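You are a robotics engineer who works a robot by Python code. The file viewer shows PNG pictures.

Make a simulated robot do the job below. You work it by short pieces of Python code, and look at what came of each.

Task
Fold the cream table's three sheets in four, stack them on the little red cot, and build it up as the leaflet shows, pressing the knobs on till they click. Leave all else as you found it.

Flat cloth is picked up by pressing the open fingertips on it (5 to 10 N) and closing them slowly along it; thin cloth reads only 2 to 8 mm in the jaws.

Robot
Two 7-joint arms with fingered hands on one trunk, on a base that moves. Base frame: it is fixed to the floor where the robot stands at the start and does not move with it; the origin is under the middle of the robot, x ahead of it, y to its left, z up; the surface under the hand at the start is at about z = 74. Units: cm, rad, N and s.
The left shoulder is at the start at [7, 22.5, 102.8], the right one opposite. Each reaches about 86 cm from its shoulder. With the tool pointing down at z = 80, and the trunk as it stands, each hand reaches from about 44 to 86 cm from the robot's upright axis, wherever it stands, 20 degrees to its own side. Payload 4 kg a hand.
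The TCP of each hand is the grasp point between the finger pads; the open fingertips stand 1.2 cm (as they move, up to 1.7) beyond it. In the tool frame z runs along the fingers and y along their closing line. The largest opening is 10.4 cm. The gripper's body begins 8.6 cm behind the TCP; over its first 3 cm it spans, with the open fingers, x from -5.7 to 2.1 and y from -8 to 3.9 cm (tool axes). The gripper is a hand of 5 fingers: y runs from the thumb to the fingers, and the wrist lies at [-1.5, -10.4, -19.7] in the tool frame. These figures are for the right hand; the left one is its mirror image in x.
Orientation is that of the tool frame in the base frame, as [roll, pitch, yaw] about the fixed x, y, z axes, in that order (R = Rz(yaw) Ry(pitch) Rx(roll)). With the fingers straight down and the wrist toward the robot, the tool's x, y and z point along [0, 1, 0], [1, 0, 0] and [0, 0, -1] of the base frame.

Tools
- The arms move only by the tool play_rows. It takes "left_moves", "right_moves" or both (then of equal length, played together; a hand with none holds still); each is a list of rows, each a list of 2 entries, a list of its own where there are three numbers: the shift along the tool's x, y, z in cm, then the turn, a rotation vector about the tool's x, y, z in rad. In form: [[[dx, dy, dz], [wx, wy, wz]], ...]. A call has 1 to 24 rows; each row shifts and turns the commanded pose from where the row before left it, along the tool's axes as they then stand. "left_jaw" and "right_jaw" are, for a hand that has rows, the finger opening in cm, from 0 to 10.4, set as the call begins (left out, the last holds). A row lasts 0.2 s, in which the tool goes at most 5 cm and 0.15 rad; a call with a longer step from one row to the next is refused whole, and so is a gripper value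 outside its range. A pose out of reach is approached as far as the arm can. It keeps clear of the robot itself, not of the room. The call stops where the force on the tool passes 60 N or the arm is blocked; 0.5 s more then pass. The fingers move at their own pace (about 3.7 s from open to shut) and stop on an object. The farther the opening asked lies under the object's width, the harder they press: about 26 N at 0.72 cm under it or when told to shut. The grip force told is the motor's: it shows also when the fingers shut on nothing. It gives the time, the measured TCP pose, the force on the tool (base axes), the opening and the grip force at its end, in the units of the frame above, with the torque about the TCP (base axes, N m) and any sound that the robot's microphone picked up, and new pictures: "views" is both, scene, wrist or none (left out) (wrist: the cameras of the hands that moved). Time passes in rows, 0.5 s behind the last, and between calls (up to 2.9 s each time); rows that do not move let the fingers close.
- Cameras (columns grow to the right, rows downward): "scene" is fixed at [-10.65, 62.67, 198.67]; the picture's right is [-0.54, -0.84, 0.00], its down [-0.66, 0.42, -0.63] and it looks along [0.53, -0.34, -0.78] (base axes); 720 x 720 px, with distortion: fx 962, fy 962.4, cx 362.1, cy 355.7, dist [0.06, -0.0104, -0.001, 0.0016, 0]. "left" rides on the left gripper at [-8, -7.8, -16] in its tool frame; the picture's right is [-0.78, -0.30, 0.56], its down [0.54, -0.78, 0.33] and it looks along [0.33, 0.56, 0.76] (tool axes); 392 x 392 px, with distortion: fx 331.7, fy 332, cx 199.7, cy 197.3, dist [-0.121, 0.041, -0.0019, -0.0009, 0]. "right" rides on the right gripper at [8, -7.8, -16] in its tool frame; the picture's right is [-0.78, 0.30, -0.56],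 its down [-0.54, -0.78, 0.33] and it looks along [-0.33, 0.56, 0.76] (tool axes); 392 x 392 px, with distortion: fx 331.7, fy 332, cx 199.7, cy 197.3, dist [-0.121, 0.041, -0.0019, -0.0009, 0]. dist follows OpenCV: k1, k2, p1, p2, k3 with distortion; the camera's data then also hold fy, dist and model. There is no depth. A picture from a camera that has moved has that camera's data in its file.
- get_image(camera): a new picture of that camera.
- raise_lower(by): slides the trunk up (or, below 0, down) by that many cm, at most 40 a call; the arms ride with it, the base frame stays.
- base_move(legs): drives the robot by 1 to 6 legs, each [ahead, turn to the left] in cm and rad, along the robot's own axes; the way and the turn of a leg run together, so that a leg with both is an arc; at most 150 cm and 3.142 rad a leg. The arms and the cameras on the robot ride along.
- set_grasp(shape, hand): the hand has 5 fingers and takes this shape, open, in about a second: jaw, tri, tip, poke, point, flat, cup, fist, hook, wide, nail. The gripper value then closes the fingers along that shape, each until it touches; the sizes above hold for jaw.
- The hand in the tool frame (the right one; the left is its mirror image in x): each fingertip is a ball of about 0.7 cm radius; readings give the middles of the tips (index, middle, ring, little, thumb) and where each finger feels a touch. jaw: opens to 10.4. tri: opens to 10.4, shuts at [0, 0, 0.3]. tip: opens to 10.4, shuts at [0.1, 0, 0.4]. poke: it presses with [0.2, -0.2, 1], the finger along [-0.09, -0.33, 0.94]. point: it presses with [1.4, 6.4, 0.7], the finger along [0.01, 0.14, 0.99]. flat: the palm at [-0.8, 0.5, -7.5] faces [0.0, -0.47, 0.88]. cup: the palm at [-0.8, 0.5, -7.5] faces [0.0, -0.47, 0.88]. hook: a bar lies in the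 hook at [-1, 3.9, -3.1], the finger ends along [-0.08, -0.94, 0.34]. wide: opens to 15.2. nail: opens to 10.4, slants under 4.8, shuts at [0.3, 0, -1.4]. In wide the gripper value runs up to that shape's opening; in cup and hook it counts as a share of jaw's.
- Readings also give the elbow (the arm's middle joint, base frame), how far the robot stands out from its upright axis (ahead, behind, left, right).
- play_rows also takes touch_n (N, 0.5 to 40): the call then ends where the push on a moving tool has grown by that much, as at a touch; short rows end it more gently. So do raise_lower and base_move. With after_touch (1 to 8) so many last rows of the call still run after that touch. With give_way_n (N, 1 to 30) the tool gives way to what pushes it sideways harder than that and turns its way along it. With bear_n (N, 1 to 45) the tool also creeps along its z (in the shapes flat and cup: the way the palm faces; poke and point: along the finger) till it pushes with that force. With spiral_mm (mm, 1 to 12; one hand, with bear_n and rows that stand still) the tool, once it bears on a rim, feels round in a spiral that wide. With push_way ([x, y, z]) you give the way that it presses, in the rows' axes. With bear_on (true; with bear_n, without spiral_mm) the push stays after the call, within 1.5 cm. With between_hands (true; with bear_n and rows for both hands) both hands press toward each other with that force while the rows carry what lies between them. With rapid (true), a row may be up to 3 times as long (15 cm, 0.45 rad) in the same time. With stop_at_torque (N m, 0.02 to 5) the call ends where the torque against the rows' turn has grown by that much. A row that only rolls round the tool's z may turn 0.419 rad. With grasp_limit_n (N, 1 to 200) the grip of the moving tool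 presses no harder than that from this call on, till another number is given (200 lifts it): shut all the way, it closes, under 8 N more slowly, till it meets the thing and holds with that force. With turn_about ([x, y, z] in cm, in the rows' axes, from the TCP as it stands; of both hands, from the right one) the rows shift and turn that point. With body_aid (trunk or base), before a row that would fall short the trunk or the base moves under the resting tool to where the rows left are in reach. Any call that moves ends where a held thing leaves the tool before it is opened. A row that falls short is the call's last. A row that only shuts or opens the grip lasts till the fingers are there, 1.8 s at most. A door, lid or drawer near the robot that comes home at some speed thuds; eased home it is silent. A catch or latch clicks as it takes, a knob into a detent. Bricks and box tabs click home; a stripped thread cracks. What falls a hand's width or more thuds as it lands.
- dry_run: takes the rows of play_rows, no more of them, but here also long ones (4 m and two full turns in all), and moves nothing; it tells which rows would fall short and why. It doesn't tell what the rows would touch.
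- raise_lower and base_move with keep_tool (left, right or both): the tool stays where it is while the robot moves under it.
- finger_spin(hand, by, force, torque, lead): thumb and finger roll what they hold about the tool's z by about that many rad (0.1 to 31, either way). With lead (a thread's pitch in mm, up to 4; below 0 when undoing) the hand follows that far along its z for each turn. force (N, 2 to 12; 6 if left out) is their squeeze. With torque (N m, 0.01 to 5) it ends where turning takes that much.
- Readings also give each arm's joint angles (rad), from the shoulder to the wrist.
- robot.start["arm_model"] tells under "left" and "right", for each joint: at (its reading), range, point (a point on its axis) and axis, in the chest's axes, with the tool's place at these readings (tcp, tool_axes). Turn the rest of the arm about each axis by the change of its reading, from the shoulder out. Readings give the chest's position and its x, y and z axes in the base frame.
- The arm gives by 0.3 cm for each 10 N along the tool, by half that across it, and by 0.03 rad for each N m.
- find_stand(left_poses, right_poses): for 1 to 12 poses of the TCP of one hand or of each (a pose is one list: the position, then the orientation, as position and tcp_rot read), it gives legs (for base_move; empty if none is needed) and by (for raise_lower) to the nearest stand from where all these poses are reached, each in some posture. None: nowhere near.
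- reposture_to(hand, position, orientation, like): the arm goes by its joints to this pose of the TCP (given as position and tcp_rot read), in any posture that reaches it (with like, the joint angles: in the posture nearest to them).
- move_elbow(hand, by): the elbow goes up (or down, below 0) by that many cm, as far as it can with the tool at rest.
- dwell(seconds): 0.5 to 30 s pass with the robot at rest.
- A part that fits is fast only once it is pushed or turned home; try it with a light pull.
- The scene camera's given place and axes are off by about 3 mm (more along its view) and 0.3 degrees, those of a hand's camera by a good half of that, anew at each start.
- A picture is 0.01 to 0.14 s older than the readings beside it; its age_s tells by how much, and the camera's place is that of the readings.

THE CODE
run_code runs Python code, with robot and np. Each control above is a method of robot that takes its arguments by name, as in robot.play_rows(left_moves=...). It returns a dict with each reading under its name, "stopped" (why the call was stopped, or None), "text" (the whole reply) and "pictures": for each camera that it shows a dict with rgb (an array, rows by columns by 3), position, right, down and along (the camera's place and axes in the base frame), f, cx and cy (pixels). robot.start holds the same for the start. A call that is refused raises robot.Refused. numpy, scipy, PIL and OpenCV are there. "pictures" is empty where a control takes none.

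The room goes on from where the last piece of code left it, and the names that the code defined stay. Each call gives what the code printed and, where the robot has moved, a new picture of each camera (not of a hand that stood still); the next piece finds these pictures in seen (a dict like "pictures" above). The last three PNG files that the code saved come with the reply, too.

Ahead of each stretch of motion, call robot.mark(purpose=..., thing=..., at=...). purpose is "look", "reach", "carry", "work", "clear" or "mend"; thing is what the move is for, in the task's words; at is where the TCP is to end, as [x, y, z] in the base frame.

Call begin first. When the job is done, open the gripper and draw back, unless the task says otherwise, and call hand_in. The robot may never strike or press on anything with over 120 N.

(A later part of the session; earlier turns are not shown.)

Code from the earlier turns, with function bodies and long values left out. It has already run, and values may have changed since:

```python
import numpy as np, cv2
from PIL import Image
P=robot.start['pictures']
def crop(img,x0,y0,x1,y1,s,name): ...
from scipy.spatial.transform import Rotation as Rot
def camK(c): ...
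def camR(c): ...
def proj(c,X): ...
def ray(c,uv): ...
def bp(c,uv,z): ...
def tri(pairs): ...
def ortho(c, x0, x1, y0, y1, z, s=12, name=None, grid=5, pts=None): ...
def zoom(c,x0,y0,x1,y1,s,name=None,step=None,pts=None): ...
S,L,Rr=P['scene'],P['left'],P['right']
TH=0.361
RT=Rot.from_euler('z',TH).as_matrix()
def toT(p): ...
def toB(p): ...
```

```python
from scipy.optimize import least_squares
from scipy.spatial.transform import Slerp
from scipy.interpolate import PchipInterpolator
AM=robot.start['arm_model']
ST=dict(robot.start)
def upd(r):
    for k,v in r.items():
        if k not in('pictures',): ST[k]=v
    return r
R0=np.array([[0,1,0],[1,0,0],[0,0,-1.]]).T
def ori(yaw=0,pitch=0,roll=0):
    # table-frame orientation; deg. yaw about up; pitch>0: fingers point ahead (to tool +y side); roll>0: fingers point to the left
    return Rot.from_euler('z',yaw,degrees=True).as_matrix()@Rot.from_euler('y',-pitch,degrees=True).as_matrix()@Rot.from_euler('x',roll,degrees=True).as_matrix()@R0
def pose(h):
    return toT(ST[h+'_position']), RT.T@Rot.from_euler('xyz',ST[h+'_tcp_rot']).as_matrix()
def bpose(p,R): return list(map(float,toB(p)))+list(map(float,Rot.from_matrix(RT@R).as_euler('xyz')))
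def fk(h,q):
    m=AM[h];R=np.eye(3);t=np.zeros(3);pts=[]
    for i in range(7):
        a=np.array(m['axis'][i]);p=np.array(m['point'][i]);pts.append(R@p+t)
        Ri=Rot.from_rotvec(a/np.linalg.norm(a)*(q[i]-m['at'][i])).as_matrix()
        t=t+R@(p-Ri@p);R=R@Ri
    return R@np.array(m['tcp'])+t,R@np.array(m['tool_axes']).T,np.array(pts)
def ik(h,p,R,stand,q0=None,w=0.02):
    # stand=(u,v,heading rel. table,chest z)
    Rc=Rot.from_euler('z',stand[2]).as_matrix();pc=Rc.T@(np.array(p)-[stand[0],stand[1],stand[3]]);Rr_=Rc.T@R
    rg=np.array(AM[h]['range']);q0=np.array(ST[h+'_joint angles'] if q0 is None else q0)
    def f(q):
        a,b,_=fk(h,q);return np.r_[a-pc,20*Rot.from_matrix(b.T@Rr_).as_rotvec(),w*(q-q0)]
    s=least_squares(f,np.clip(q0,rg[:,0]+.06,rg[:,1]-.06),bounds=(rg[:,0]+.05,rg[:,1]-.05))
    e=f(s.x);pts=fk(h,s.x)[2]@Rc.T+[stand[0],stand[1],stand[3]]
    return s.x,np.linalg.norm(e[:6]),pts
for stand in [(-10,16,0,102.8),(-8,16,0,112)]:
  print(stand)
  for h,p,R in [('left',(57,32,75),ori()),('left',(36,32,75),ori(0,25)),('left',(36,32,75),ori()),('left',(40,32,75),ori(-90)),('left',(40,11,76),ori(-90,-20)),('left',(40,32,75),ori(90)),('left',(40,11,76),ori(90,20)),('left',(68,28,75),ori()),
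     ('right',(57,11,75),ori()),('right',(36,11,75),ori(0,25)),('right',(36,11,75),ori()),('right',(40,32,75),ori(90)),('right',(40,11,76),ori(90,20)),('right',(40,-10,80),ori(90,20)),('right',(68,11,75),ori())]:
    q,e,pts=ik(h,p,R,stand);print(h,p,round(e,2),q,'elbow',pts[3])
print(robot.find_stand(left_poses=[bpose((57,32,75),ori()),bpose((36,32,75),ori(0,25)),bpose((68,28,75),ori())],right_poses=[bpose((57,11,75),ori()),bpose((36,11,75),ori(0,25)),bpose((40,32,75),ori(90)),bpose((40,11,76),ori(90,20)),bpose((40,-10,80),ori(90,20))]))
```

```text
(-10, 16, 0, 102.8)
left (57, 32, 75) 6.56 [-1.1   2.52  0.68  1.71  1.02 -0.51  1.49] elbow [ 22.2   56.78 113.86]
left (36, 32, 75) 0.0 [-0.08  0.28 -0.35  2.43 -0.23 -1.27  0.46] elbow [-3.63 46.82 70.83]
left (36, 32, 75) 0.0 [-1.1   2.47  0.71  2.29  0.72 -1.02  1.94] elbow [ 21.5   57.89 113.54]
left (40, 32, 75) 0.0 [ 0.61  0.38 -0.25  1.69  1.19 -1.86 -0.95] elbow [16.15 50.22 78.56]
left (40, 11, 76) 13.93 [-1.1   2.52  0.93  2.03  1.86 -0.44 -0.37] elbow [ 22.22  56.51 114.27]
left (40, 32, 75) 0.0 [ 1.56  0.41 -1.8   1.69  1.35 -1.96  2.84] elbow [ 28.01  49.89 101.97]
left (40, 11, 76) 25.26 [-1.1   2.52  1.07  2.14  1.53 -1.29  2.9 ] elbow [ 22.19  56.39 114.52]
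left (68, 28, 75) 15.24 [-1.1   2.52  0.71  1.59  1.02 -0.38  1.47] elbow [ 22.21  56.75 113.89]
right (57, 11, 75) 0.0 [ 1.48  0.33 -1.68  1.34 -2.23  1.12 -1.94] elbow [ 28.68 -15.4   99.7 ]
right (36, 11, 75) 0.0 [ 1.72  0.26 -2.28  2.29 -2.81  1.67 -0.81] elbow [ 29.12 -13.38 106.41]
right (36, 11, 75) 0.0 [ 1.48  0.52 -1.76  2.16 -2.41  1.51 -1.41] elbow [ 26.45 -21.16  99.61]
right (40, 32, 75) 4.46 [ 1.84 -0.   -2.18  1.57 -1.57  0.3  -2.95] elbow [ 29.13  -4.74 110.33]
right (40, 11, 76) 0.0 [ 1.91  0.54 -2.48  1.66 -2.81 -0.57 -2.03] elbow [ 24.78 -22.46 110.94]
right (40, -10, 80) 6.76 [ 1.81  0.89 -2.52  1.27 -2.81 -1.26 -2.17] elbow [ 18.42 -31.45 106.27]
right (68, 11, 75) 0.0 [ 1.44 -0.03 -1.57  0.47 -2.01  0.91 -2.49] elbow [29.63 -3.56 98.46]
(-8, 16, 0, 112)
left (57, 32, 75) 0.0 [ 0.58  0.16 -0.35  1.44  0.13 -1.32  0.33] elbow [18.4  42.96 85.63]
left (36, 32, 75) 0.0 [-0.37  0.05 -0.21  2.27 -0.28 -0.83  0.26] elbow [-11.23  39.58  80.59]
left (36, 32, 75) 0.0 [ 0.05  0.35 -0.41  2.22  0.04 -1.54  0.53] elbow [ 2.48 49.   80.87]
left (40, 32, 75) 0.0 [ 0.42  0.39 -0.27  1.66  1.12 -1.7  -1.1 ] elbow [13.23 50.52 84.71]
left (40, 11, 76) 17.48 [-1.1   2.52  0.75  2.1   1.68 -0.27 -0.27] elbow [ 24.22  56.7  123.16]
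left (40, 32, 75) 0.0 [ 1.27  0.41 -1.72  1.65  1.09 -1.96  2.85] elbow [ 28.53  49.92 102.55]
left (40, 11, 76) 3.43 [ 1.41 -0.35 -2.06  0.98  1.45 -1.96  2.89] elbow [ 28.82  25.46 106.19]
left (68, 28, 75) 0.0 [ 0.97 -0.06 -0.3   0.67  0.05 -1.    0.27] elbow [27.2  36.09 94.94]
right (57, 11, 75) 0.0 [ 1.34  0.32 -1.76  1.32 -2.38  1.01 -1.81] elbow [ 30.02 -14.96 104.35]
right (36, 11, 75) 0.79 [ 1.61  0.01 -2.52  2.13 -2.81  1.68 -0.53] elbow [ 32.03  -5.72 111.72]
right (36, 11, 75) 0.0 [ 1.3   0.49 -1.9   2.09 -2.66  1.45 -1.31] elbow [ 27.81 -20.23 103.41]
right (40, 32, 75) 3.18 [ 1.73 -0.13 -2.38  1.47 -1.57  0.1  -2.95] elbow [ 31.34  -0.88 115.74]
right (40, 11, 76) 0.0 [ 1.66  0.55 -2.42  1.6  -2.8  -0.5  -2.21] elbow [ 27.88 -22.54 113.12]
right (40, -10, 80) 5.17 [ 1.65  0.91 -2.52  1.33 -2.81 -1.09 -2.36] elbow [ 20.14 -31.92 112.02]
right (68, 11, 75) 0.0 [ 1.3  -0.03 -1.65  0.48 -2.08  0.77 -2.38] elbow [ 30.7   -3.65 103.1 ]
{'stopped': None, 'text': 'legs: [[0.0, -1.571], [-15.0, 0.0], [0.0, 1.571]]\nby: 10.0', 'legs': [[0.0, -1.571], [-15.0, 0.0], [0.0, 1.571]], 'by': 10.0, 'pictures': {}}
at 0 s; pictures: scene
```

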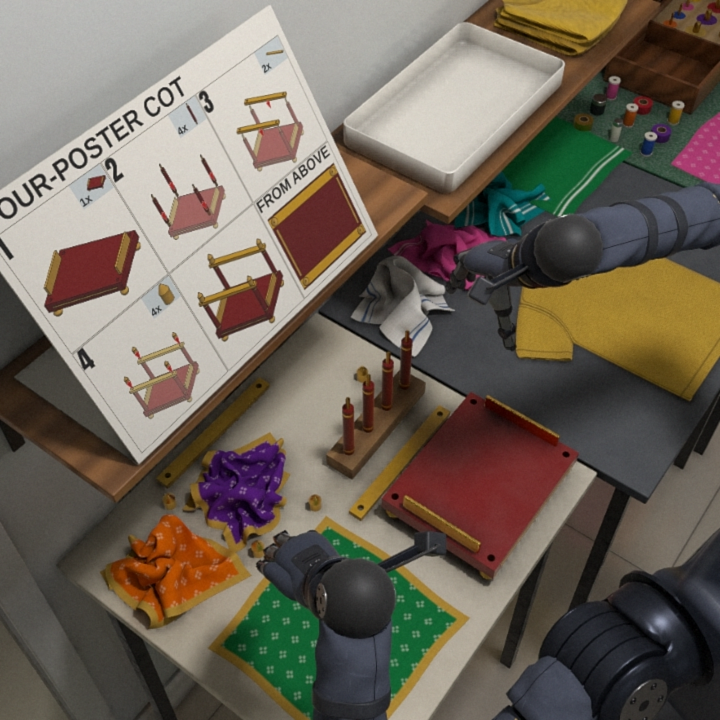

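```python
def _rv(a,t):
    K=np.array([[0,-a[2],a[1]],[a[2],0,-a[0]],[-a[1],a[0],0]]);return np.eye(3)+np.sin(t)*K+(1-np.cos(t))*K@K
AX={h:np.array(AM[h]['axis'])/np.linalg.norm(AM[h]['axis'],axis=1,keepdims=True) for h in AM}
def fkj(h,q):
    m=AM[h];R=np.eye(3);t=np.zeros(3);pts=[];ax=[]
    for i in range(7):
        a=AX[h][i];p=np.array(m['point'][i]);pts.append(R@p+t);ax.append(R@a)
        Ri=_rv(a,q[i]-m['at'][i]);t=t+R@(p-Ri@p);R=R@Ri
    e=R@np.array(m['tcp'])+t;pts=np.array(pts);ax=np.array(ax)
    return e,R@np.array(m['tool_axes']).T,pts,np.r_[np.cross(ax,e-pts).T,20*ax.T]
def track(h,q,p,R,stand,it=25):
    Rc=Rot.from_euler('z',stand[2]).as_matrix();o=np.array([stand[0],stand[1],stand[3]]);pc=Rc.T@(np.array(p)-o);Rt=Rc.T@R
    rg=np.array(AM[h]['range']);mid=rg.mean(1);half=(rg[:,1]-rg[:,0])/2;q=np.array(q,float)
    for k in range(it):
        e,Rr_,pts,J=fkj(h,q);er=np.r_[pc-e,20*Rot.from_matrix(Rt@Rr_.T).as_rotvec()]
        Ji=J.T@np.linalg.inv(J@J.T+.3*np.eye(6));x=(q-mid)/half
        dq=Ji@er+(np.eye(7)-Ji@J)@(-.15*x**5)*(k<it-5)
        dq*=min(1,.2/max(abs(dq).max(),1e-9));q=np.clip(q+dq,rg[:,0]+.03,rg[:,1]-.03)
    e,Rr_,pts,J=fkj(h,q);er=np.r_[pc-e,20*Rot.from_matrix(Rt@Rr_.T).as_rotvec()]
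    return q,np.linalg.norm(er),pts@Rc.T+o,np.min(np.minimum(q-rg[:,0],rg[:,1]-q))
def sim(h,seq,stand,q=None,verbose=True):
    q=np.array(ST[h+'_joint angles']) if q is None else q
    Rc=Rot.from_euler('z',stand[2]).as_matrix();o=np.array([stand[0],stand[1],stand[3]])
    e,R,_,_=fkj(h,q);p=Rc@e+o;R=Rc@R;out=[]
    for p2,R2 in seq:
        sl=Slerp([0,1],Rot.from_matrix([R,R2]))
        for s in np.linspace(0,1,7)[1:]:
            q,er,pts,mg=track(h,q,p+(np.array(p2)-p)*s,sl(s).as_matrix(),stand,12)
        q,er,pts,mg=track(h,q,p2,R2,stand,25)
        p,R=np.array(p2,float),R2;out.append((round(er,1),round(mg,2)))
        if verbose: print(h,p2,'err %.1f mg %.2f'%(er,mg),q,'elb',pts[3])
    return out
for stand in [(-6,14,0,115),(-4,14,0,124),(0,14,0,126)]:
    print(stand)
    sim('left',[((57,32,75),ori()),((36,32,75),ori(0,25)),((40,11,75),ori(-90)),((40,32,76),ori(-90,25)),((68,28,75),ori()),((50,30,105),ori())],stand)
    sim('right',[((57,11,75),ori()),((36,11,75),ori(0,25)),((40,32,75),ori(90)),((40,11,76),ori(90,25)),((40,20,76),ori(90)),((43,-13,80),ori(90,20)),((68,11,75),ori())],stand)
```

```text
(-6, 14, 0, 115)
left (57, 32, 75) err 19.2 mg 0.03 [-1.12  2.54  0.58  1.6   0.67 -0.56  1.94] elb [ 26.71  54.37 125.55]
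left (36, 32, 75) err 27.5 mg 0.03 [-1.12  2.54  0.34  2.44 -0.27 -1.87  2.59] elb [ 26.58  54.73 125.25]
left (40, 11, 75) err 24.1 mg 0.03 [-1.12  2.54  0.69  1.78 -0.34  0.1   1.83] elb [ 26.75  54.22 125.72]
left (40, 32, 76) err 13.9 mg 0.03 [-1.12  2.54  0.22  1.57  0.79  0.94  0.41] elb [ 26.49  54.92 125.14]
left (68, 28, 75) err 34.9 mg 0.03 [-1.12  2.54  0.    1.45  2.83  0.35  0.09] elb [ 26.3   55.27 124.99]
left (50, 30, 105) err 10.2 mg 0.03 [-0.46  2.54  0.29  1.95  1.85 -0.35  1.25] elb [ 14.96  54.79 138.72]
right (57, 11, 75) err 0.0 mg 0.47 [ 1.37  0.25 -1.92  1.32 -2.39  0.96 -1.65] elb [ 32.62 -14.95 107.86]
right (36, 11, 75) err 0.8 mg 0.03 [ 1.5  -0.07 -2.54  2.06 -2.83  1.73 -0.47] elb [ 33.64  -5.   111.2 ]
right (40, 32, 75) err 4.1 mg 0.03 [ 1.73 -0.35 -2.54  1.25 -2.66 -0.27 -1.66] elb [ 31.47   3.82 118.35]
right (40, 11, 76) err 0.0 mg 0.17 [ 1.54  0.53 -2.39  1.58 -2.63 -0.51 -2.45] elb [ 30.03 -24.12 112.55]
right (40, 20, 76) err 4.0 mg 0.03 [ 1.81 -0.03 -2.54  1.56 -2.54 -0.22 -2.01] elb [ 33.36  -6.33 121.31]
right (43, -13, 80) err 8.7 mg 0.03 [ 1.78  0.86 -2.54  1.36 -2.83 -1.02 -2.27] elb [ 23.29 -32.73 118.02]
right (68, 11, 75) err 0.0 mg 0.36 [ 1.3  -0.04 -1.86  0.54 -2.02  0.72 -2.21] elb [ 32.56  -5.27 105.76]
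(-4, 14, 0, 124)
left (57, 32, 75) err 29.4 mg 0.03 [-1.12  2.54  0.5   1.63  0.31 -0.62  2.31] elb [ 28.68  54.48 134.45]
left (36, 32, 75) err 41.8 mg 0.03 [-1.12  2.54  0.34  2.43 -0.52 -1.98  2.47] elb [ 28.58  54.73 134.25]
left (40, 11, 75) err 33.3 mg 0.03 [-1.12  2.54  0.66  1.82 -0.62 -0.07  2.  ] elb [ 28.74  54.26 134.67]
left (40, 32, 76) err 25.5 mg 0.03 [-1.12  2.54  0.2   1.55  0.91  0.94  0.18] elb [ 28.48  54.94 134.12]
left (68, 28, 75) err 38.4 mg 0.03 [-1.12  2.54  0.14  1.41  2.83  0.48 -0.44] elb [ 28.42  55.04 134.07]
left (50, 30, 105) err 14.1 mg 0.03 [-0.6   2.54  0.04  2.14  2.83  0.3   0.25] elb [ 19.92  55.21 145.35]
right (57, 11, 75) err 0.0 mg 0.31 [ 1.2   0.19 -1.97  1.17 -2.55  0.86 -1.54] elb [ 33.25 -13.01 111.49]
right (36, 11, 75) err 4.3 mg 0.03 [ 1.26 -0.12 -2.54  1.82 -2.83  1.71 -0.42] elb [ 33.55  -3.31 112.53]
right (40, 32, 75) err 5.7 mg 0.03 [ 1.47 -0.35 -2.54  1.09 -2.71 -0.21 -1.74] elb [ 33.22   4.   119.3 ]
right (40, 11, 76) err 0.0 mg 0.22 [ 1.28  0.49 -2.32  1.39 -2.64 -0.55 -2.57] elb [ 31.17 -22.67 114.08]
right (40, 20, 76) err 2.9 mg 0.03 [ 1.55 -0.02 -2.54  1.43 -2.48 -0.15 -2.22] elb [ 35.91  -6.58 121.75]
right (43, -13, 80) err 2.6 mg 0.03 [ 1.49  0.79 -2.54  1.21 -2.83 -1.   -2.44] elb [ 26.72 -31.25 120.41]
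right (68, 11, 75) err 0.6 mg 0.19 [ 1.11 -0.18 -1.9   0.23 -1.98  0.54 -2.3 ] elb [ 31.46  -0.83 109.06]
(0, 14, 0, 126)
left (57, 32, 75) err 30.2 mg 0.03 [-1.12  2.54  0.47  1.74  0.2  -0.74  2.43] elb [ 32.66  54.53 136.4 ]
left (36, 32, 75) err 49.6 mg 0.03 [-1.12  2.54  0.4   2.48 -0.77 -1.98  2.06] elb [ 32.62  54.63 136.32]
left (40, 11, 75) err 34.6 mg 0.03 [-1.12  2.54  0.61  1.92 -0.52 -0.22  1.89] elb [ 32.72  54.33 136.59]
left (40, 32, 76) err 26.7 mg 0.03 [-1.12  2.54  0.19  1.65  0.96  0.89  0.04] elb [ 32.47  54.96 136.11]
left (68, 28, 75) err 40.7 mg 0.03 [-1.12  2.54  0.41  1.56  2.83  0.72 -0.96] elb [ 32.63  54.61 136.34]
left (50, 30, 105) err 15.2 mg 0.03 [-0.48  2.54  0.18  2.37  2.83  0.6  -0.31] elb [ 21.34  54.98 149.35]
right (57, 11, 75) err 0.0 mg 0.20 [ 1.17  0.22 -2.01  1.29 -2.66  0.92 -1.42] elb [ 36.6  -14.03 112.38]
right (36, 11, 75) err 5.3 mg 0.03 [ 1.16 -0.16 -2.54  1.81 -2.83  1.79 -0.39] elb [ 36.03  -2.19 111.53]
right (40, 32, 75) err 4.5 mg 0.03 [ 1.43 -0.35 -2.54  1.18 -2.43 -0.09 -2.06] elb [ 37.07   3.8  120.02]
right (40, 11, 76) err 0.0 mg 0.21 [ 1.19  0.54 -2.27  1.46 -2.65 -0.47 -2.66] elb [ 33.48 -24.17 113.93]
right (40, 20, 76) err 0.0 mg 0.08 [ 1.45  0.05 -2.49  1.51 -2.35  0.   -2.47] elb [ 39.59  -9.01 120.55]
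right (43, -13, 80) err 2.9 mg 0.03 [ 1.46  0.86 -2.54  1.32 -2.83 -0.92 -2.53] elb [ 29.17 -32.68 121.85]
right (68, 11, 75) err 0.0 mg 0.39 [ 1.12 -0.01 -1.9   0.62 -2.33  0.64 -1.91] elb [ 36.36  -6.34 110.98]
at 0 s; pictures: none, as the robot has not moved
```

```python
QN={'left':np.array([0.58,0.3,-0.35,1.44,0.13,-1.32,0.33])}
print(fkj('left',QN['left'])[:2])
import itertools
e0,R0l,_,_=fkj('left',QN['left']);M=np.diag([1,-1,1.])
best=[]
for s in itertools.product([1,-1],repeat=4):
    q=QN['left'].copy();q[[2,4,5,6]]*=s
    e,R,_,_=fkj('right',q);best.append((np.linalg.norm(e-M@e0)+np.linalg.norm(R-M@R0l@np.diag([-1,1,1])),s))
print(sorted(best)[:2]);QN['right']=QN['left'].copy();QN['right'][[2,4,5,6]]*=sorted(best)[0][1]
for stand in [(-6,14,0,115),(-4,14,0,122),(0,14,0,126)]:
    print(stand)
    sim('left',[((57,32,75),ori()),((36,32,75),ori(0,25)),((40,11,75),ori(-90)),((40,32,76),ori(-90,25)),((68,28,75),ori()),((50,30,105),ori())],stand,QN['left'])
    sim('right',[((57,11,75),ori()),((36,11,75),ori(0,25)),((40,32,75),ori(90)),((40,11,76),ori(90,25)),((40,20,76),ori(90)),((43,-13,80),ori(90,20)),((68,11,75),ori())],stand,QN['right'])
```

```text
(array([ 65.28,  25.  , -36.87]), array([[-0.08,  1.  ,  0.  ],
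       [ 0.99,  0.07,  0.12],
       [ 0.12,  0.01, -0.99]]))
[(np.float64(0.030967624813923456), (1, 1, 1, 1)), (np.float64(3.4280488921288184), (1, 1, 1, -1))]
(-6, 14, 0, 115)
left (57, 32, 75) err 0.0 mg 0.74 [ 0.55  0.33 -0.52  1.48  0.25 -1.23  0.48] elb [18.87 46.39 89.03]
left (36, 32, 75) err 0.0 mg 0.28 [-0.29  0.58 -0.52  2.23 -0.52 -0.91  1.  ] elb [-5.35 53.74 87.54]
left (40, 11, 75) err 0.0 mg 0.82 [ 0.9   0.42 -1.28  1.59  1.3  -1.   -0.59] elb [25.56 48.06 96.17]
left (40, 32, 76) err 0.0 mg 0.80 [ 0.42  0.79 -0.62  1.49  1.96 -1.21 -1.49] elb [12.19 59.16 93.73]
left (68, 28, 75) err 0.0 mg 0.58 [ 0.98  0.18 -0.87  0.8   0.46 -0.94  0.54] elb [28.85 40.97 97.79]
left (50, 30, 105) err 0.0 mg 0.42 [ 1.55  0.76 -1.23  1.92  1.08 -1.59  1.07] elb [ 26.21  57.85 115.11]
right (57, 11, 75) err 0.0 mg 0.50 [ 0.69  0.1  -0.79  1.32  0.1  -1.28  0.76] elb [ 23.06 -10.33  90.46]
right (36, 11, 75) err 0.0 mg 0.45 [ 0.03  0.31 -1.    2.06 -0.75 -1.26  1.11] elb [  3.13 -17.12  83.15]
right (40, 32, 75) err 0.0 mg 0.40 [ 0.95 -0.   -1.35  1.24  1.2  -0.97 -0.48] elb [28.18 -6.45 96.31]
right (40, 11, 76) err 0.0 mg 0.93 [ 0.54  0.58 -0.86  1.58  1.75 -0.97 -1.22] elb [ 16.72 -25.43  91.35]
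right (40, 20, 76) err 0.0 mg 0.72 [ 0.85  0.32 -1.19  1.56  1.21 -1.09 -0.56] elb [ 25.45 -17.    94.45]
right (43, -13, 80) err 0.0 mg 0.61 [ 0.55  0.89 -0.59  1.36  2.   -1.39 -1.51] elb [ 13.79 -33.45  97.47]
right (68, 11, 75) err 0.0 mg 0.33 [ 1.08 -0.07 -0.99  0.54  0.42 -0.89  0.69] elb [ 30.4   -4.4  100.48]
(-4, 14, 0, 122)
left (57, 32, 75) err 0.0 mg 0.71 [ 0.44  0.31 -0.52  1.4   0.18 -1.07  0.5 ] elb [17.99 45.67 94.02]
left (36, 32, 75) err 0.0 mg 0.47 [-0.41  0.46 -0.46  2.04 -0.72 -0.68  1.09] elb [-7.31 50.39 93.85]
left (40, 11, 75) err 0.0 mg 0.81 [ 0.88  0.41 -1.46  1.5   1.32 -0.8  -0.63] elb [ 27.    47.84 102.33]
left (40, 32, 76) err 0.0 mg 0.83 [ 0.34  0.73 -0.64  1.37  1.95 -1.18 -1.66] elb [12.87 57.64 98.61]
left (68, 28, 75) err 0.0 mg 0.53 [ 0.86  0.13 -0.79  0.71  0.34 -0.81  0.52] elb [ 28.95  39.37 101.75]
left (50, 30, 105) err 0.0 mg 0.39 [ 1.25  0.77 -1.09  2.04  0.88 -1.62  1.08] elb [ 26.94  58.15 114.94]
right (57, 11, 75) err 0.0 mg 0.49 [ 0.58  0.08 -0.8   1.24  0.01 -1.13  0.79] elb [22.29 -9.86 95.2 ]
right (36, 11, 75) err 0.0 mg 0.63 [-0.06  0.31 -1.01  1.88 -0.9  -1.11  1.29] elb [  2.26 -17.09  90.08]
right (40, 32, 75) err 0.0 mg 0.38 [ 0.88 -0.02 -1.46  1.15  1.21 -0.82 -0.54] elb [ 28.58  -5.92 101.24]
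right (40, 11, 76) err 0.0 mg 0.94 [ 0.44  0.54 -0.87  1.46  1.77 -0.92 -1.41] elb [ 16.58 -24.07  96.19]
right (40, 20, 76) err 0.0 mg 0.69 [ 0.7   0.29 -1.18  1.48  1.13 -1.01 -0.66] elb [ 24.31 -16.21  97.94]
right (43, -13, 80) err 0.0 mg 0.65 [ 0.43  0.83 -0.56  1.27  1.94 -1.36 -1.65] elb [ 14.28 -32.03 101.69]
right (68, 11, 75) err 0.0 mg 0.25 [ 0.99 -0.15 -0.87  0.37  0.25 -0.72  0.68] elb [ 30.71  -2.07 105.19]
(0, 14, 0, 126)
left (57, 32, 75) err 0.0 mg 0.73 [ 0.31  0.32 -0.52  1.45  0.11 -1.    0.53] elb [18.19 46.05 96.42]
left (36, 32, 75) err 0.0 mg 0.56 [-0.55  0.37 -0.4   1.95 -0.96 -0.52  1.23] elb [-7.61 47.57 98.5 ]
left (40, 11, 75) err 0.0 mg 0.83 [ 0.85  0.42 -1.6   1.53  1.24 -0.66 -0.55] elb [ 30.26  48.24 105.69]
left (40, 32, 76) err 0.0 mg 0.89 [ 0.22  0.74 -0.65  1.38  1.97 -1.12 -1.76] elb [ 14.13  57.81 101.78]
left (68, 28, 75) err 0.0 mg 0.55 [ 0.7   0.15 -0.68  0.86  0.2  -0.81  0.54] elb [ 29.21  40.06 101.8 ]
left (50, 30, 105) err 0.0 mg 0.32 [ 1.01  0.78 -0.97  2.19  0.74 -1.68  1.1 ] elb [ 28.52  58.44 113.89]
right (57, 11, 75) err 0.0 mg 0.50 [ 0.45  0.1  -0.8   1.29 -0.08 -1.09  0.84] elb [ 22.74 -10.29  96.99]
right (36, 11, 75) err 0.0 mg 0.71 [-0.16  0.31 -1.02  1.79 -1.06 -1.05  1.43] elb [  2.99 -16.93  94.28]
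right (40, 32, 75) err 0.0 mg 0.40 [ 0.81 -0.   -1.53  1.18  1.12 -0.73 -0.46] elb [ 30.93  -6.35 103.31]
right (40, 11, 76) err 0.0 mg 0.95 [ 0.34  0.55 -0.91  1.46  1.78 -0.85 -1.5 ] elb [ 17.92 -24.51  99.21]
right (40, 20, 76) err 0.0 mg 0.71 [ 0.58  0.3  -1.19  1.51  1.02 -0.95 -0.65] elb [ 25.23 -16.6   99.64]
right (43, -13, 80) err 0.0 mg 0.71 [ 0.29  0.84 -0.53  1.32  1.94 -1.3  -1.73] elb [ 15.1  -32.34 104.57]
right (68, 11, 75) err 0.0 mg 0.32 [ 0.8  -0.08 -0.79  0.62  0.07 -0.79  0.74] elb [ 31.39  -4.34 104.1 ]
at 0 s; pictures: none, as the robot has not moved
```

```python
for stand in [(0,0,0.3,118),(-5,2,0.25,118),(-4,14,0,120)]:
    print(stand)
    print(sim('left',[((57,32,75),ori()),((36,32,75),ori(0,25)),((40,11,75),ori(-90)),((40,32,76),ori(-90,25)),((68,28,75),ori()),((66,12,75),ori()),((50,30,105),ori())],stand,QN['left'],False))
    print(sim('right',[((57,11,75),ori()),((36,11,75),ori(0,25)),((40,32,75),ori(90)),((40,11,76),ori(90,25)),((40,20,76),ori(90)),((43,-13,80),ori(90,20)),((68,11,75),ori())],stand,QN['right'],False))
def rows_between(p,R,poses):
    rows=[]
    for p2,R2 in poses:
        rows.append([[float(x) for x in R.T@(np.array(p2)-p)],[float(x) for x in Rot.from_matrix(R.T@R2).as_rotvec()]]);p,R=np.array(p2,float),R2
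    return rows
# self-clearance test, relative to the present base (heading 0), as if the trunk were 17 higher
p,R=pose('right')
seq=[(toT([x,-3,58]),RT.T@ori(0,20)) for x in (60,50,44,40,36,32)]
print(robot.dry_run(right_moves=rows_between(p,R,seq))['text'])
p,R=pose('left')
seq=[(toT([x,18,58]),RT.T@ori(0,20)) for x in (44,40,36,32)]
print(robot.dry_run(left_moves=rows_between(p,R,seq))['text'])
for x in (44,40,36,32,28):
    print(x,robot.find_stand(right_poses=[bpose(toT([x,-3,58]),RT.T@ori(0,20))])['text'].replace('\n',' '))
```

```text
(0, 0, 0.3, 118)
[(np.float64(0.0), np.float64(0.71)), (np.float64(0.0), np.float64(0.44)), (np.float64(0.0), np.float64(0.85)), (np.float64(0.0), np.float64(0.49)), (np.float64(0.0), np.float64(0.47)), (np.float64(0.0), np.float64(0.3)), (np.float64(0.0), np.float64(0.6))]
[(np.float64(0.0), np.float64(0.49)), (np.float64(0.0), np.float64(0.44)), (np.float64(0.0), np.float64(0.35)), (np.float64(0.0), np.float64(0.68)), (np.float64(0.0), np.float64(0.72)), (np.float64(0.0), np.float64(0.59)), (np.float64(0.0), np.float64(0.49))]
(-5, 2, 0.25, 118)
[(np.float64(0.0), np.float64(0.65)), (np.float64(0.0), np.float64(0.5)), (np.float64(0.0), np.float64(0.77)), (np.float64(0.0), np.float64(0.48)), (np.float64(2.3), np.float64(0.03)), (np.float64(1.4), np.float64(0.12)), (np.float64(0.0), np.float64(0.71))]
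[(np.float64(0.0), np.float64(0.49)), (np.float64(0.0), np.float64(0.51)), (np.float64(0.0), np.float64(0.34)), (np.float64(0.0), np.float64(0.84)), (np.float64(0.0), np.float64(0.7)), (np.float64(0.0), np.float64(0.81)), (np.float64(0.0), np.float64(0.4))]
(-4, 14, 0, 120)
[(np.float64(0.0), np.float64(0.73)), (np.float64(0.0), np.float64(0.41)), (np.float64(0.0), np.float64(0.82)), (np.float64(0.0), np.float64(0.84)), (np.float64(0.0), np.float64(0.57)), (np.float64(0.0), np.float64(0.26)), (np.float64(0.0), np.float64(0.44))]
[(np.float64(0.0), np.float64(0.5)), (np.float64(0.0), np.float64(0.57)), (np.float64(0.0), np.float64(0.4)), (np.float64(0.0), np.float64(0.97)), (np.float64(0.0), np.float64(0.71)), (np.float64(0.0), np.float64(0.65)), (np.float64(0.0), np.float64(0.31))]
right hand would fall short: row 3, 4, 5, 6 (row 3: joint 3, 5 at its end (1 is at the shoulder); short by 1.0 cm and 0.017 rad; another posture of the arm reaches the last pose; with body_aid the robot looks for a place from which the rows are in reach)
right fingertips at the last pose, as now bent (base frame): [[37.6, -2.4, 59.7], [37.7, -4.1, 59.6], [37.6, -5.8, 60.0], [36.7, -7.3, 61.7], [26.5, -3.0, 55.8]]
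left hand would fall short: row 1, 2, 3, 4 (row 1: joint 4 at its end (1 is at the shoulder); short by 37.9 cm and 0.314 rad; another posture of the arm reaches the last pose; with body_aid the robot looks for a place from which the rows are in reach)
left fingertips at the last pose, as now bent (base frame): [[37.5, 17.4, 59.7], [37.7, 19.1, 59.6], [37.6, 20.8, 60.1], [36.7, 22.3, 61.7], [26.5, 18.0, 55.8]]
44 legs: [] by: 0.0
40 legs: [] by: 0.0
36 legs: [] by: 0.0
32 legs: [] by: 0.0
28 legs: [] by: 0.0
at 0 s; pictures: scene
```

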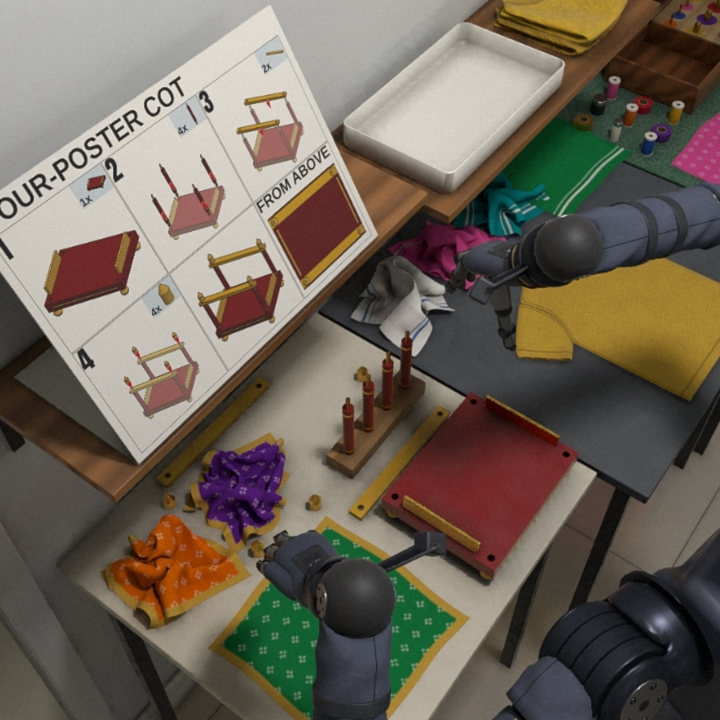

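```python
stand=(0,0,0.3,118)
def handpts(h):
    s=1 if h=='right' else -1
    return np.array([[0,7.4,1],[-5*s,7,0],[0,-6.8,1],[8*s,-7.8,-16],[2*s,5,-8],[-5.8*s,5,-8]])
def jointpath(h,q0,q1,stand):
    Rc=Rot.from_euler('z',stand[2]).as_matrix();o=np.array([stand[0],stand[1],stand[3]])
    for s in np.linspace(0,1,9):
        e,R,pts,_=fkj(h,q0+(q1-q0)*s);hp=(handpts(h)@R.T+e)@Rc.T+o
        print('%.2f'%s,'tcp',Rc@e+o,'umax %.1f zmin %.1f'%(hp[:,0].max(),hp[:,2].min()),'wrist',Rc@pts[5]+o,'elb',Rc@pts[3]+o)
for h,p in [('left',(46,35,88)),('right',(44,8,90))]:
    q=QN[h]
    for k in range(3): q,er,pts,mg=track(h,q,p,ori(),stand,40)
    print(h,q,er,mg);jointpath(h,np.array(ST[h+'_joint angles']),q,stand)
```

```text
left [ 0.67  0.8  -0.75  1.95  0.73 -1.28  0.53] 2.3776295246187193e-14 0.5602549718717689
0.00 tcp [ 19.28  48.51 109.32] umax 26.4 zmin 108.3 wrist [  8.87  46.89 129.05] elb [-12.18  52.15 106.82]
0.12 tcp [ 22.45  48.91 106.78] umax 29.5 zmin 105.8 wrist [ 11.63  48.62 126.36] elb [-10.56  51.97 104.88]
0.25 tcp [ 25.91  48.69 104.  ] umax 33.0 zmin 102.9 wrist [ 14.85  49.54 123.42] elb [ -8.55  51.78 103.12]
0.38 tcp [ 29.58  47.75 101.1 ] umax 36.7 zmin 100.0 wrist [ 18.46  49.51 120.43] elb [ -6.18  51.58 101.64]
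0.50 tcp [33.32 46.07 98.21] umax 40.5 zmin 97.1 wrist [ 22.29  48.48 117.52] elb [ -3.52  51.35 100.5 ]
0.62 tcp [36.98 43.74 95.43] umax 44.2 zmin 94.3 wrist [ 26.15  46.49 114.8 ] elb [-0.63 51.09 99.75]
0.75 tcp [40.39 40.93 92.79] umax 47.7 zmin 91.6 wrist [ 29.78  43.66 112.29] elb [ 2.41 50.79 99.45]
0.88 tcp [43.42 37.92 90.32] umax 50.8 zmin 89.2 wrist [ 32.97  40.23 109.96] elb [ 5.53 50.45 99.61]
1.00 tcp [46. 35. 88.] umax 53.4 zmin 87.0 wrist [ 35.55  36.5  107.72] elb [  8.63  50.07 100.25]
right [ 0.2  -0.24 -0.55  2.15 -0.61 -1.92  0.5 ] 1.7687039083664857e-14 0.0912582680440499
0.00 tcp [ 46.81  19.87 119.47] umax 55.0 zmin 118.5 wrist [ 37.29  15.31 139.19] elb [ 43.24 -14.05 131.  ]
0.12 tcp [ 34.82  30.6  116.76] umax 44.5 zmin 111.9 wrist [ 36.65  16.49 134.02] elb [ 44.87 -11.84 124.32]
0.25 tcp [ 24.5  35.1 123.4] umax 35.9 zmin 115.5 wrist [ 35.74  16.81 129.7 ] elb [ 45.03 -10.1  117.28]
0.38 tcp [ 23.52  33.88 134.19] umax 39.9 zmin 123.2 wrist [ 34.89  16.39 126.1 ] elb [ 43.67  -8.85 110.27]
0.50 tcp [ 32.73  29.17 140.48] umax 42.3 zmin 125.0 wrist [ 34.33  15.37 122.95] elb [ 40.85  -8.07 103.64]
0.62 tcp [ 46.02  23.27 136.35] umax 49.2 zmin 117.6 wrist [ 34.09  13.82 119.96] elb [36.69 -7.73 97.75]
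0.75 tcp [ 54.98  17.57 122.33] umax 56.9 zmin 112.5 wrist [ 34.07  11.81 116.85] elb [31.39 -7.77 92.9 ]
0.88 tcp [ 54.23  12.52 104.43] umax 60.3 zmin 99.6 wrist [ 34.     9.37 113.45] elb [25.23 -8.11 89.32]
1.00 tcp [44.  8. 90.] umax 51.4 zmin 89.0 wrist [ 33.56   6.51 109.73] elb [18.51 -8.65 87.19]
at 0 s; pictures: none, as the robot has not moved
```

```python
def show(r,keys=None):
    upd(r)
    s='t=%.1f stopped=%s'%(r.get('t',-1),r.get('stopped'))
    for h in ('left','right'):
        p,R=pose(h)
        s+='\n %s p=%s z=%s y=%s w=%.2f grip=%.1f F=%s q=%s'%(h,p,R[:,2],R[:,1],ST[h+'_width'],ST[h+'_grip_force'],toT(ST[h+'_contact_force']),np.array(ST[h+'_joint angles']))
    known=('t:','left_','right_','trunk travel','robot x','stands out','chest ')
    for l in r['text'].split('\n'):
        if not l.startswith(known) or 'touch' in l or 'mean' in l: s+='\n  | '+l
    s+='\n base %s chest z %.1f'%(ST['robot x, y, heading'],ST['chest position'][2])
    print(s);return r
def mark(purpose,thing,p): robot.mark(purpose=purpose,thing=thing,at=[float(round(x,1)) for x in toB(p)])
def curstand():
    c=toT(ST['chest position']);return (c[0],c[1],ST['robot x, y, heading'][2]-TH,c[2])
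mark('reach','green sheet',(46,32,87))
r=show(robot.raise_lower(by=15))
r=show(robot.base_move(legs=[[0,0.66]]))
```

```text
t=2.4 stopped=None
 left p=[ 45.12  26.49 109.04] z=[-0. -0. -1.] y=[ 0.94 -0.35  0.  ] w=10.36 grip=0.0 F=[ 1.17 -0.01  0.3 ] q=[-0.35  1.16  1.13  2.39  1.49 -1.79  0.45]
 right p=[ 49.19 -13.06 119.09] z=[-0.  0. -1.] y=[ 0.94 -0.35 -0.  ] w=10.36 grip=0.1 F=[-1.69 -1.07 -1.1 ] q=[ 1.96  0.17 -1.36  1.61 -1.81  1.74 -1.75]
 base [0.06, -0.0, 0.001] chest z 117.7
t=4.7 stopped=None
 left p=[ 18.74  48.71 109.08] z=[ 0. -0. -1.] y=[0.95 0.31 0.  ] w=10.36 grip=0.0 F=[-1.1   1.06  0.4 ] q=[-0.35  1.16  1.13  2.39  1.49 -1.79  0.45]
 right p=[ 46.58  20.4  119.16] z=[-0. -0. -1.] y=[ 0.95  0.31 -0.  ] w=10.36 grip=0.1 F=[-0.24 -1.19 -0.9 ] q=[ 1.97  0.17 -1.36  1.61 -1.81  1.74 -1.75]
 base [0.29, -0.33, 0.676] chest z 117.7
at 5 s; pictures: scene, right, left
```

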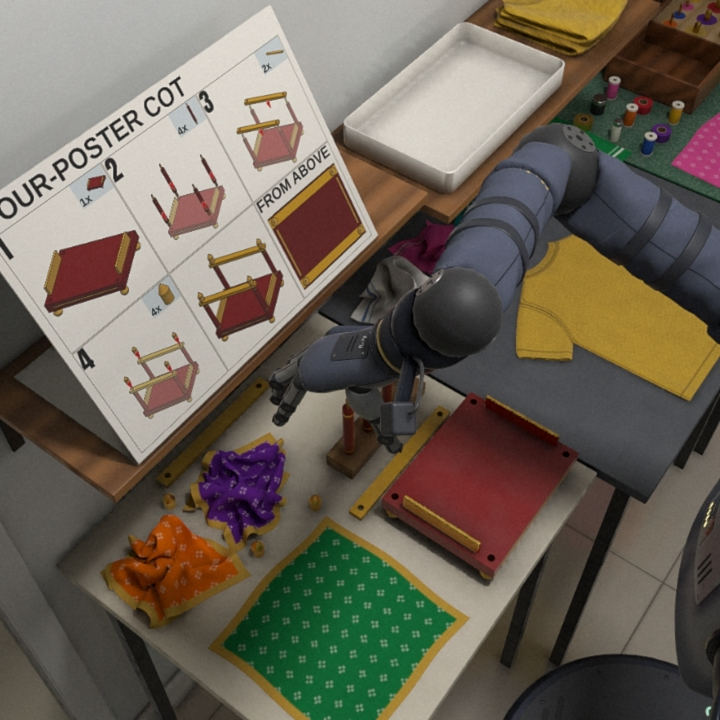

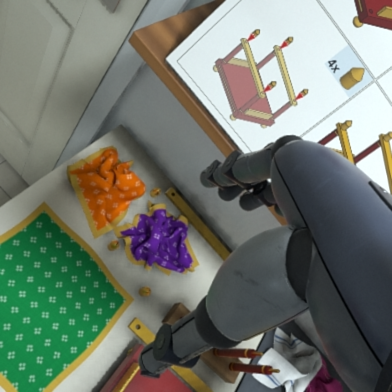

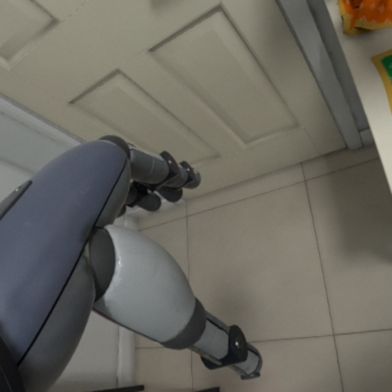

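```python
P1=dict(seen)
stand=curstand();print(stand)
def solve(h,p,R,q0,fix=None):
    Rc=Rot.from_euler('z',stand[2]).as_matrix();o=np.array([stand[0],stand[1],stand[3]]);pc=Rc.T@(np.array(p)-o);Rt=Rc.T@R
    def f(q):
        a,b,_,_=fkj(h,q);return np.r_[a-pc,20*Rot.from_matrix(b.T@Rt).as_rotvec(),.05*(q-q0),([] if fix is None else [5*(q[fix[0]]-fix[1])])]
    return least_squares(f,q0).x
qr=solve('right',(45,9,87),ori(),np.array([0.5,0.25,-0.8,2.0,-0.1,-1.7,0.7]),(1,0.1));print(qr)
jointpath('right',np.array(ST['right_joint angles']),qr,stand)
bp_=bpose((45,9,87),ori())
mark('reach','green sheet',(45,9,87))
try:
    r=show(robot.reposture_to(hand='right',position=bp_[:3],orientation=bp_[3:],like=[float(x) for x in qr]))
except robot.Refused as e: print('refused',e)
```

```text
(np.float64(0.04677720407774997), np.float64(-0.017660497690284157), 0.31500000000000006, np.float64(117.7))
[ 0.42  0.1  -0.78  2.09 -0.23 -2.    0.96]
0.00 tcp [ 46.49  20.48 119.21] umax 54.7 zmin 118.2 wrist [ 37.03  15.82 138.93] elb [ 43.49 -13.42 130.7 ]
0.12 tcp [ 36.03  30.13 116.66] umax 45.4 zmin 111.4 wrist [ 37.86  16.15 134.02] elb [ 45.25 -12.58 124.8 ]
0.25 tcp [ 27.94  34.67 122.63] umax 40.0 zmin 114.3 wrist [ 38.23  16.   129.41] elb [ 45.92 -12.1  118.63]
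0.38 tcp [ 28.71  34.62 131.49] umax 44.3 zmin 121.0 wrist [ 38.25  15.43 125.08] elb [ 45.48 -11.99 112.41]
0.50 tcp [ 38.    31.68 135.32] umax 45.2 zmin 119.9 wrist [ 38.    14.48 121.02] elb [ 43.92 -12.25 106.38]
0.62 tcp [ 49.64  27.3  129.6 ] umax 53.6 zmin 112.6 wrist [ 37.51  13.19 117.18] elb [ 41.31 -12.88 100.73]
0.75 tcp [ 56.42  22.07 115.81] umax 58.4 zmin 108.8 wrist [ 36.79  11.59 113.53] elb [ 37.73 -13.82  95.69]
0.88 tcp [54.57 16.01 99.59] umax 61.4 zmin 95.0 wrist [ 35.83   9.69 110.04] elb [ 33.29 -15.05  91.43]
1.00 tcp [45.  9. 87.] umax 52.4 zmin 86.0 wrist [ 34.56   7.51 106.73] elb [ 28.17 -16.52  88.12]
t=10.0 stopped=None
 left p=[ 18.74  48.74 109.06] z=[ 0. -0. -1.] y=[ 0.95  0.31 -0.  ] w=10.36 grip=0.1 F=[0.08 0.5  1.2 ] q=[-0.35  1.16  1.13  2.39  1.49 -1.79  0.45]
 right p=[44.97  9.01 86.96] z=[-0.  0. -1.] y=[ 1. -0. -0.] w=10.40 grip=0.1 F=[ 0.49 -1.25 -0.8 ] q=[ 0.39  0.07 -0.76  2.08 -0.26 -1.99  0.92]
 base [0.29, -0.33, 0.674] chest z 117.7
at 10 s; pictures: scene, right
```

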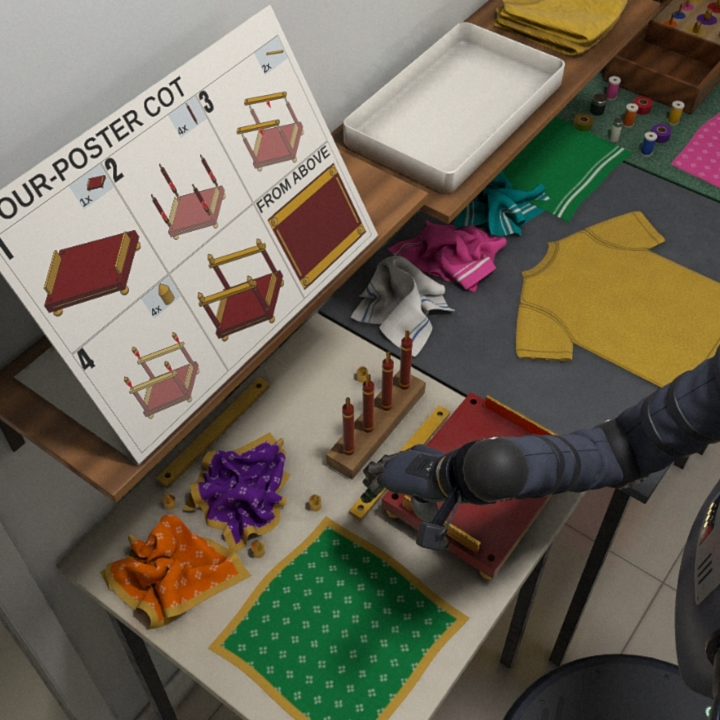

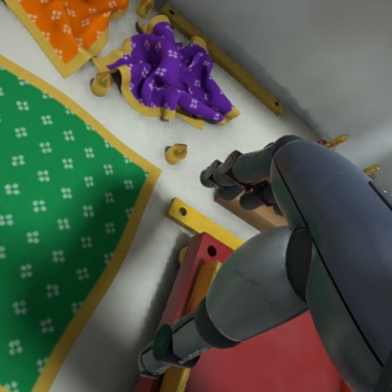

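```python
P2=dict(seen)
ql=solve('left',(47,33,87),ori(),np.array([0.6,0.5,-0.7,1.9,0.5,-1.3,0.5]),(1,0.55));print(ql)
bp_=bpose((47,33,87),ori())
mark('reach','green sheet',(47,33,87))
r=show(robot.reposture_to(hand='left',position=bp_[:3],orientation=bp_[3:],like=[float(x) for x in ql]))
def T(c):
    c=dict(c)
    for k in('position','right','down','along'): c[k]=toT(c[k])
    return c
def pic(n): return T(robot.get_image(camera=n)['pictures'][n])
cl=pic('left');cr=pic('right')
ortho(cl,30,86,-5,42,74,20,'a.png');ortho(cr,30,86,-5,42,74,20,'b.png');ortho(T(P2['scene']),28,86,-22,42,74,16,'c.png')
```

```text
[ 0.53  0.55 -0.53  1.92  0.57 -1.44  0.36]
t=13.3 stopped=None
 left p=[47.05 33.01 86.95] z=[-0.  0. -1.] y=[ 1. -0. -0.] w=10.36 grip=0.0 F=[-0.47  0.18  0.7 ] q=[ 0.53  0.55 -0.52  1.92  0.57 -1.44  0.35]
 right p=[45.    9.03 86.98] z=[-0.  0. -1.] y=[ 1. -0. -0.] w=10.40 grip=0.1 F=[ 0.19 -0.93 -0.7 ] q=[ 0.39  0.07 -0.76  2.08 -0.26 -1.99  0.92]
 base [0.29, -0.33, 0.674] chest z 117.7
at 13 s; pictures: scene, left, a.png, b.png, c.png
```

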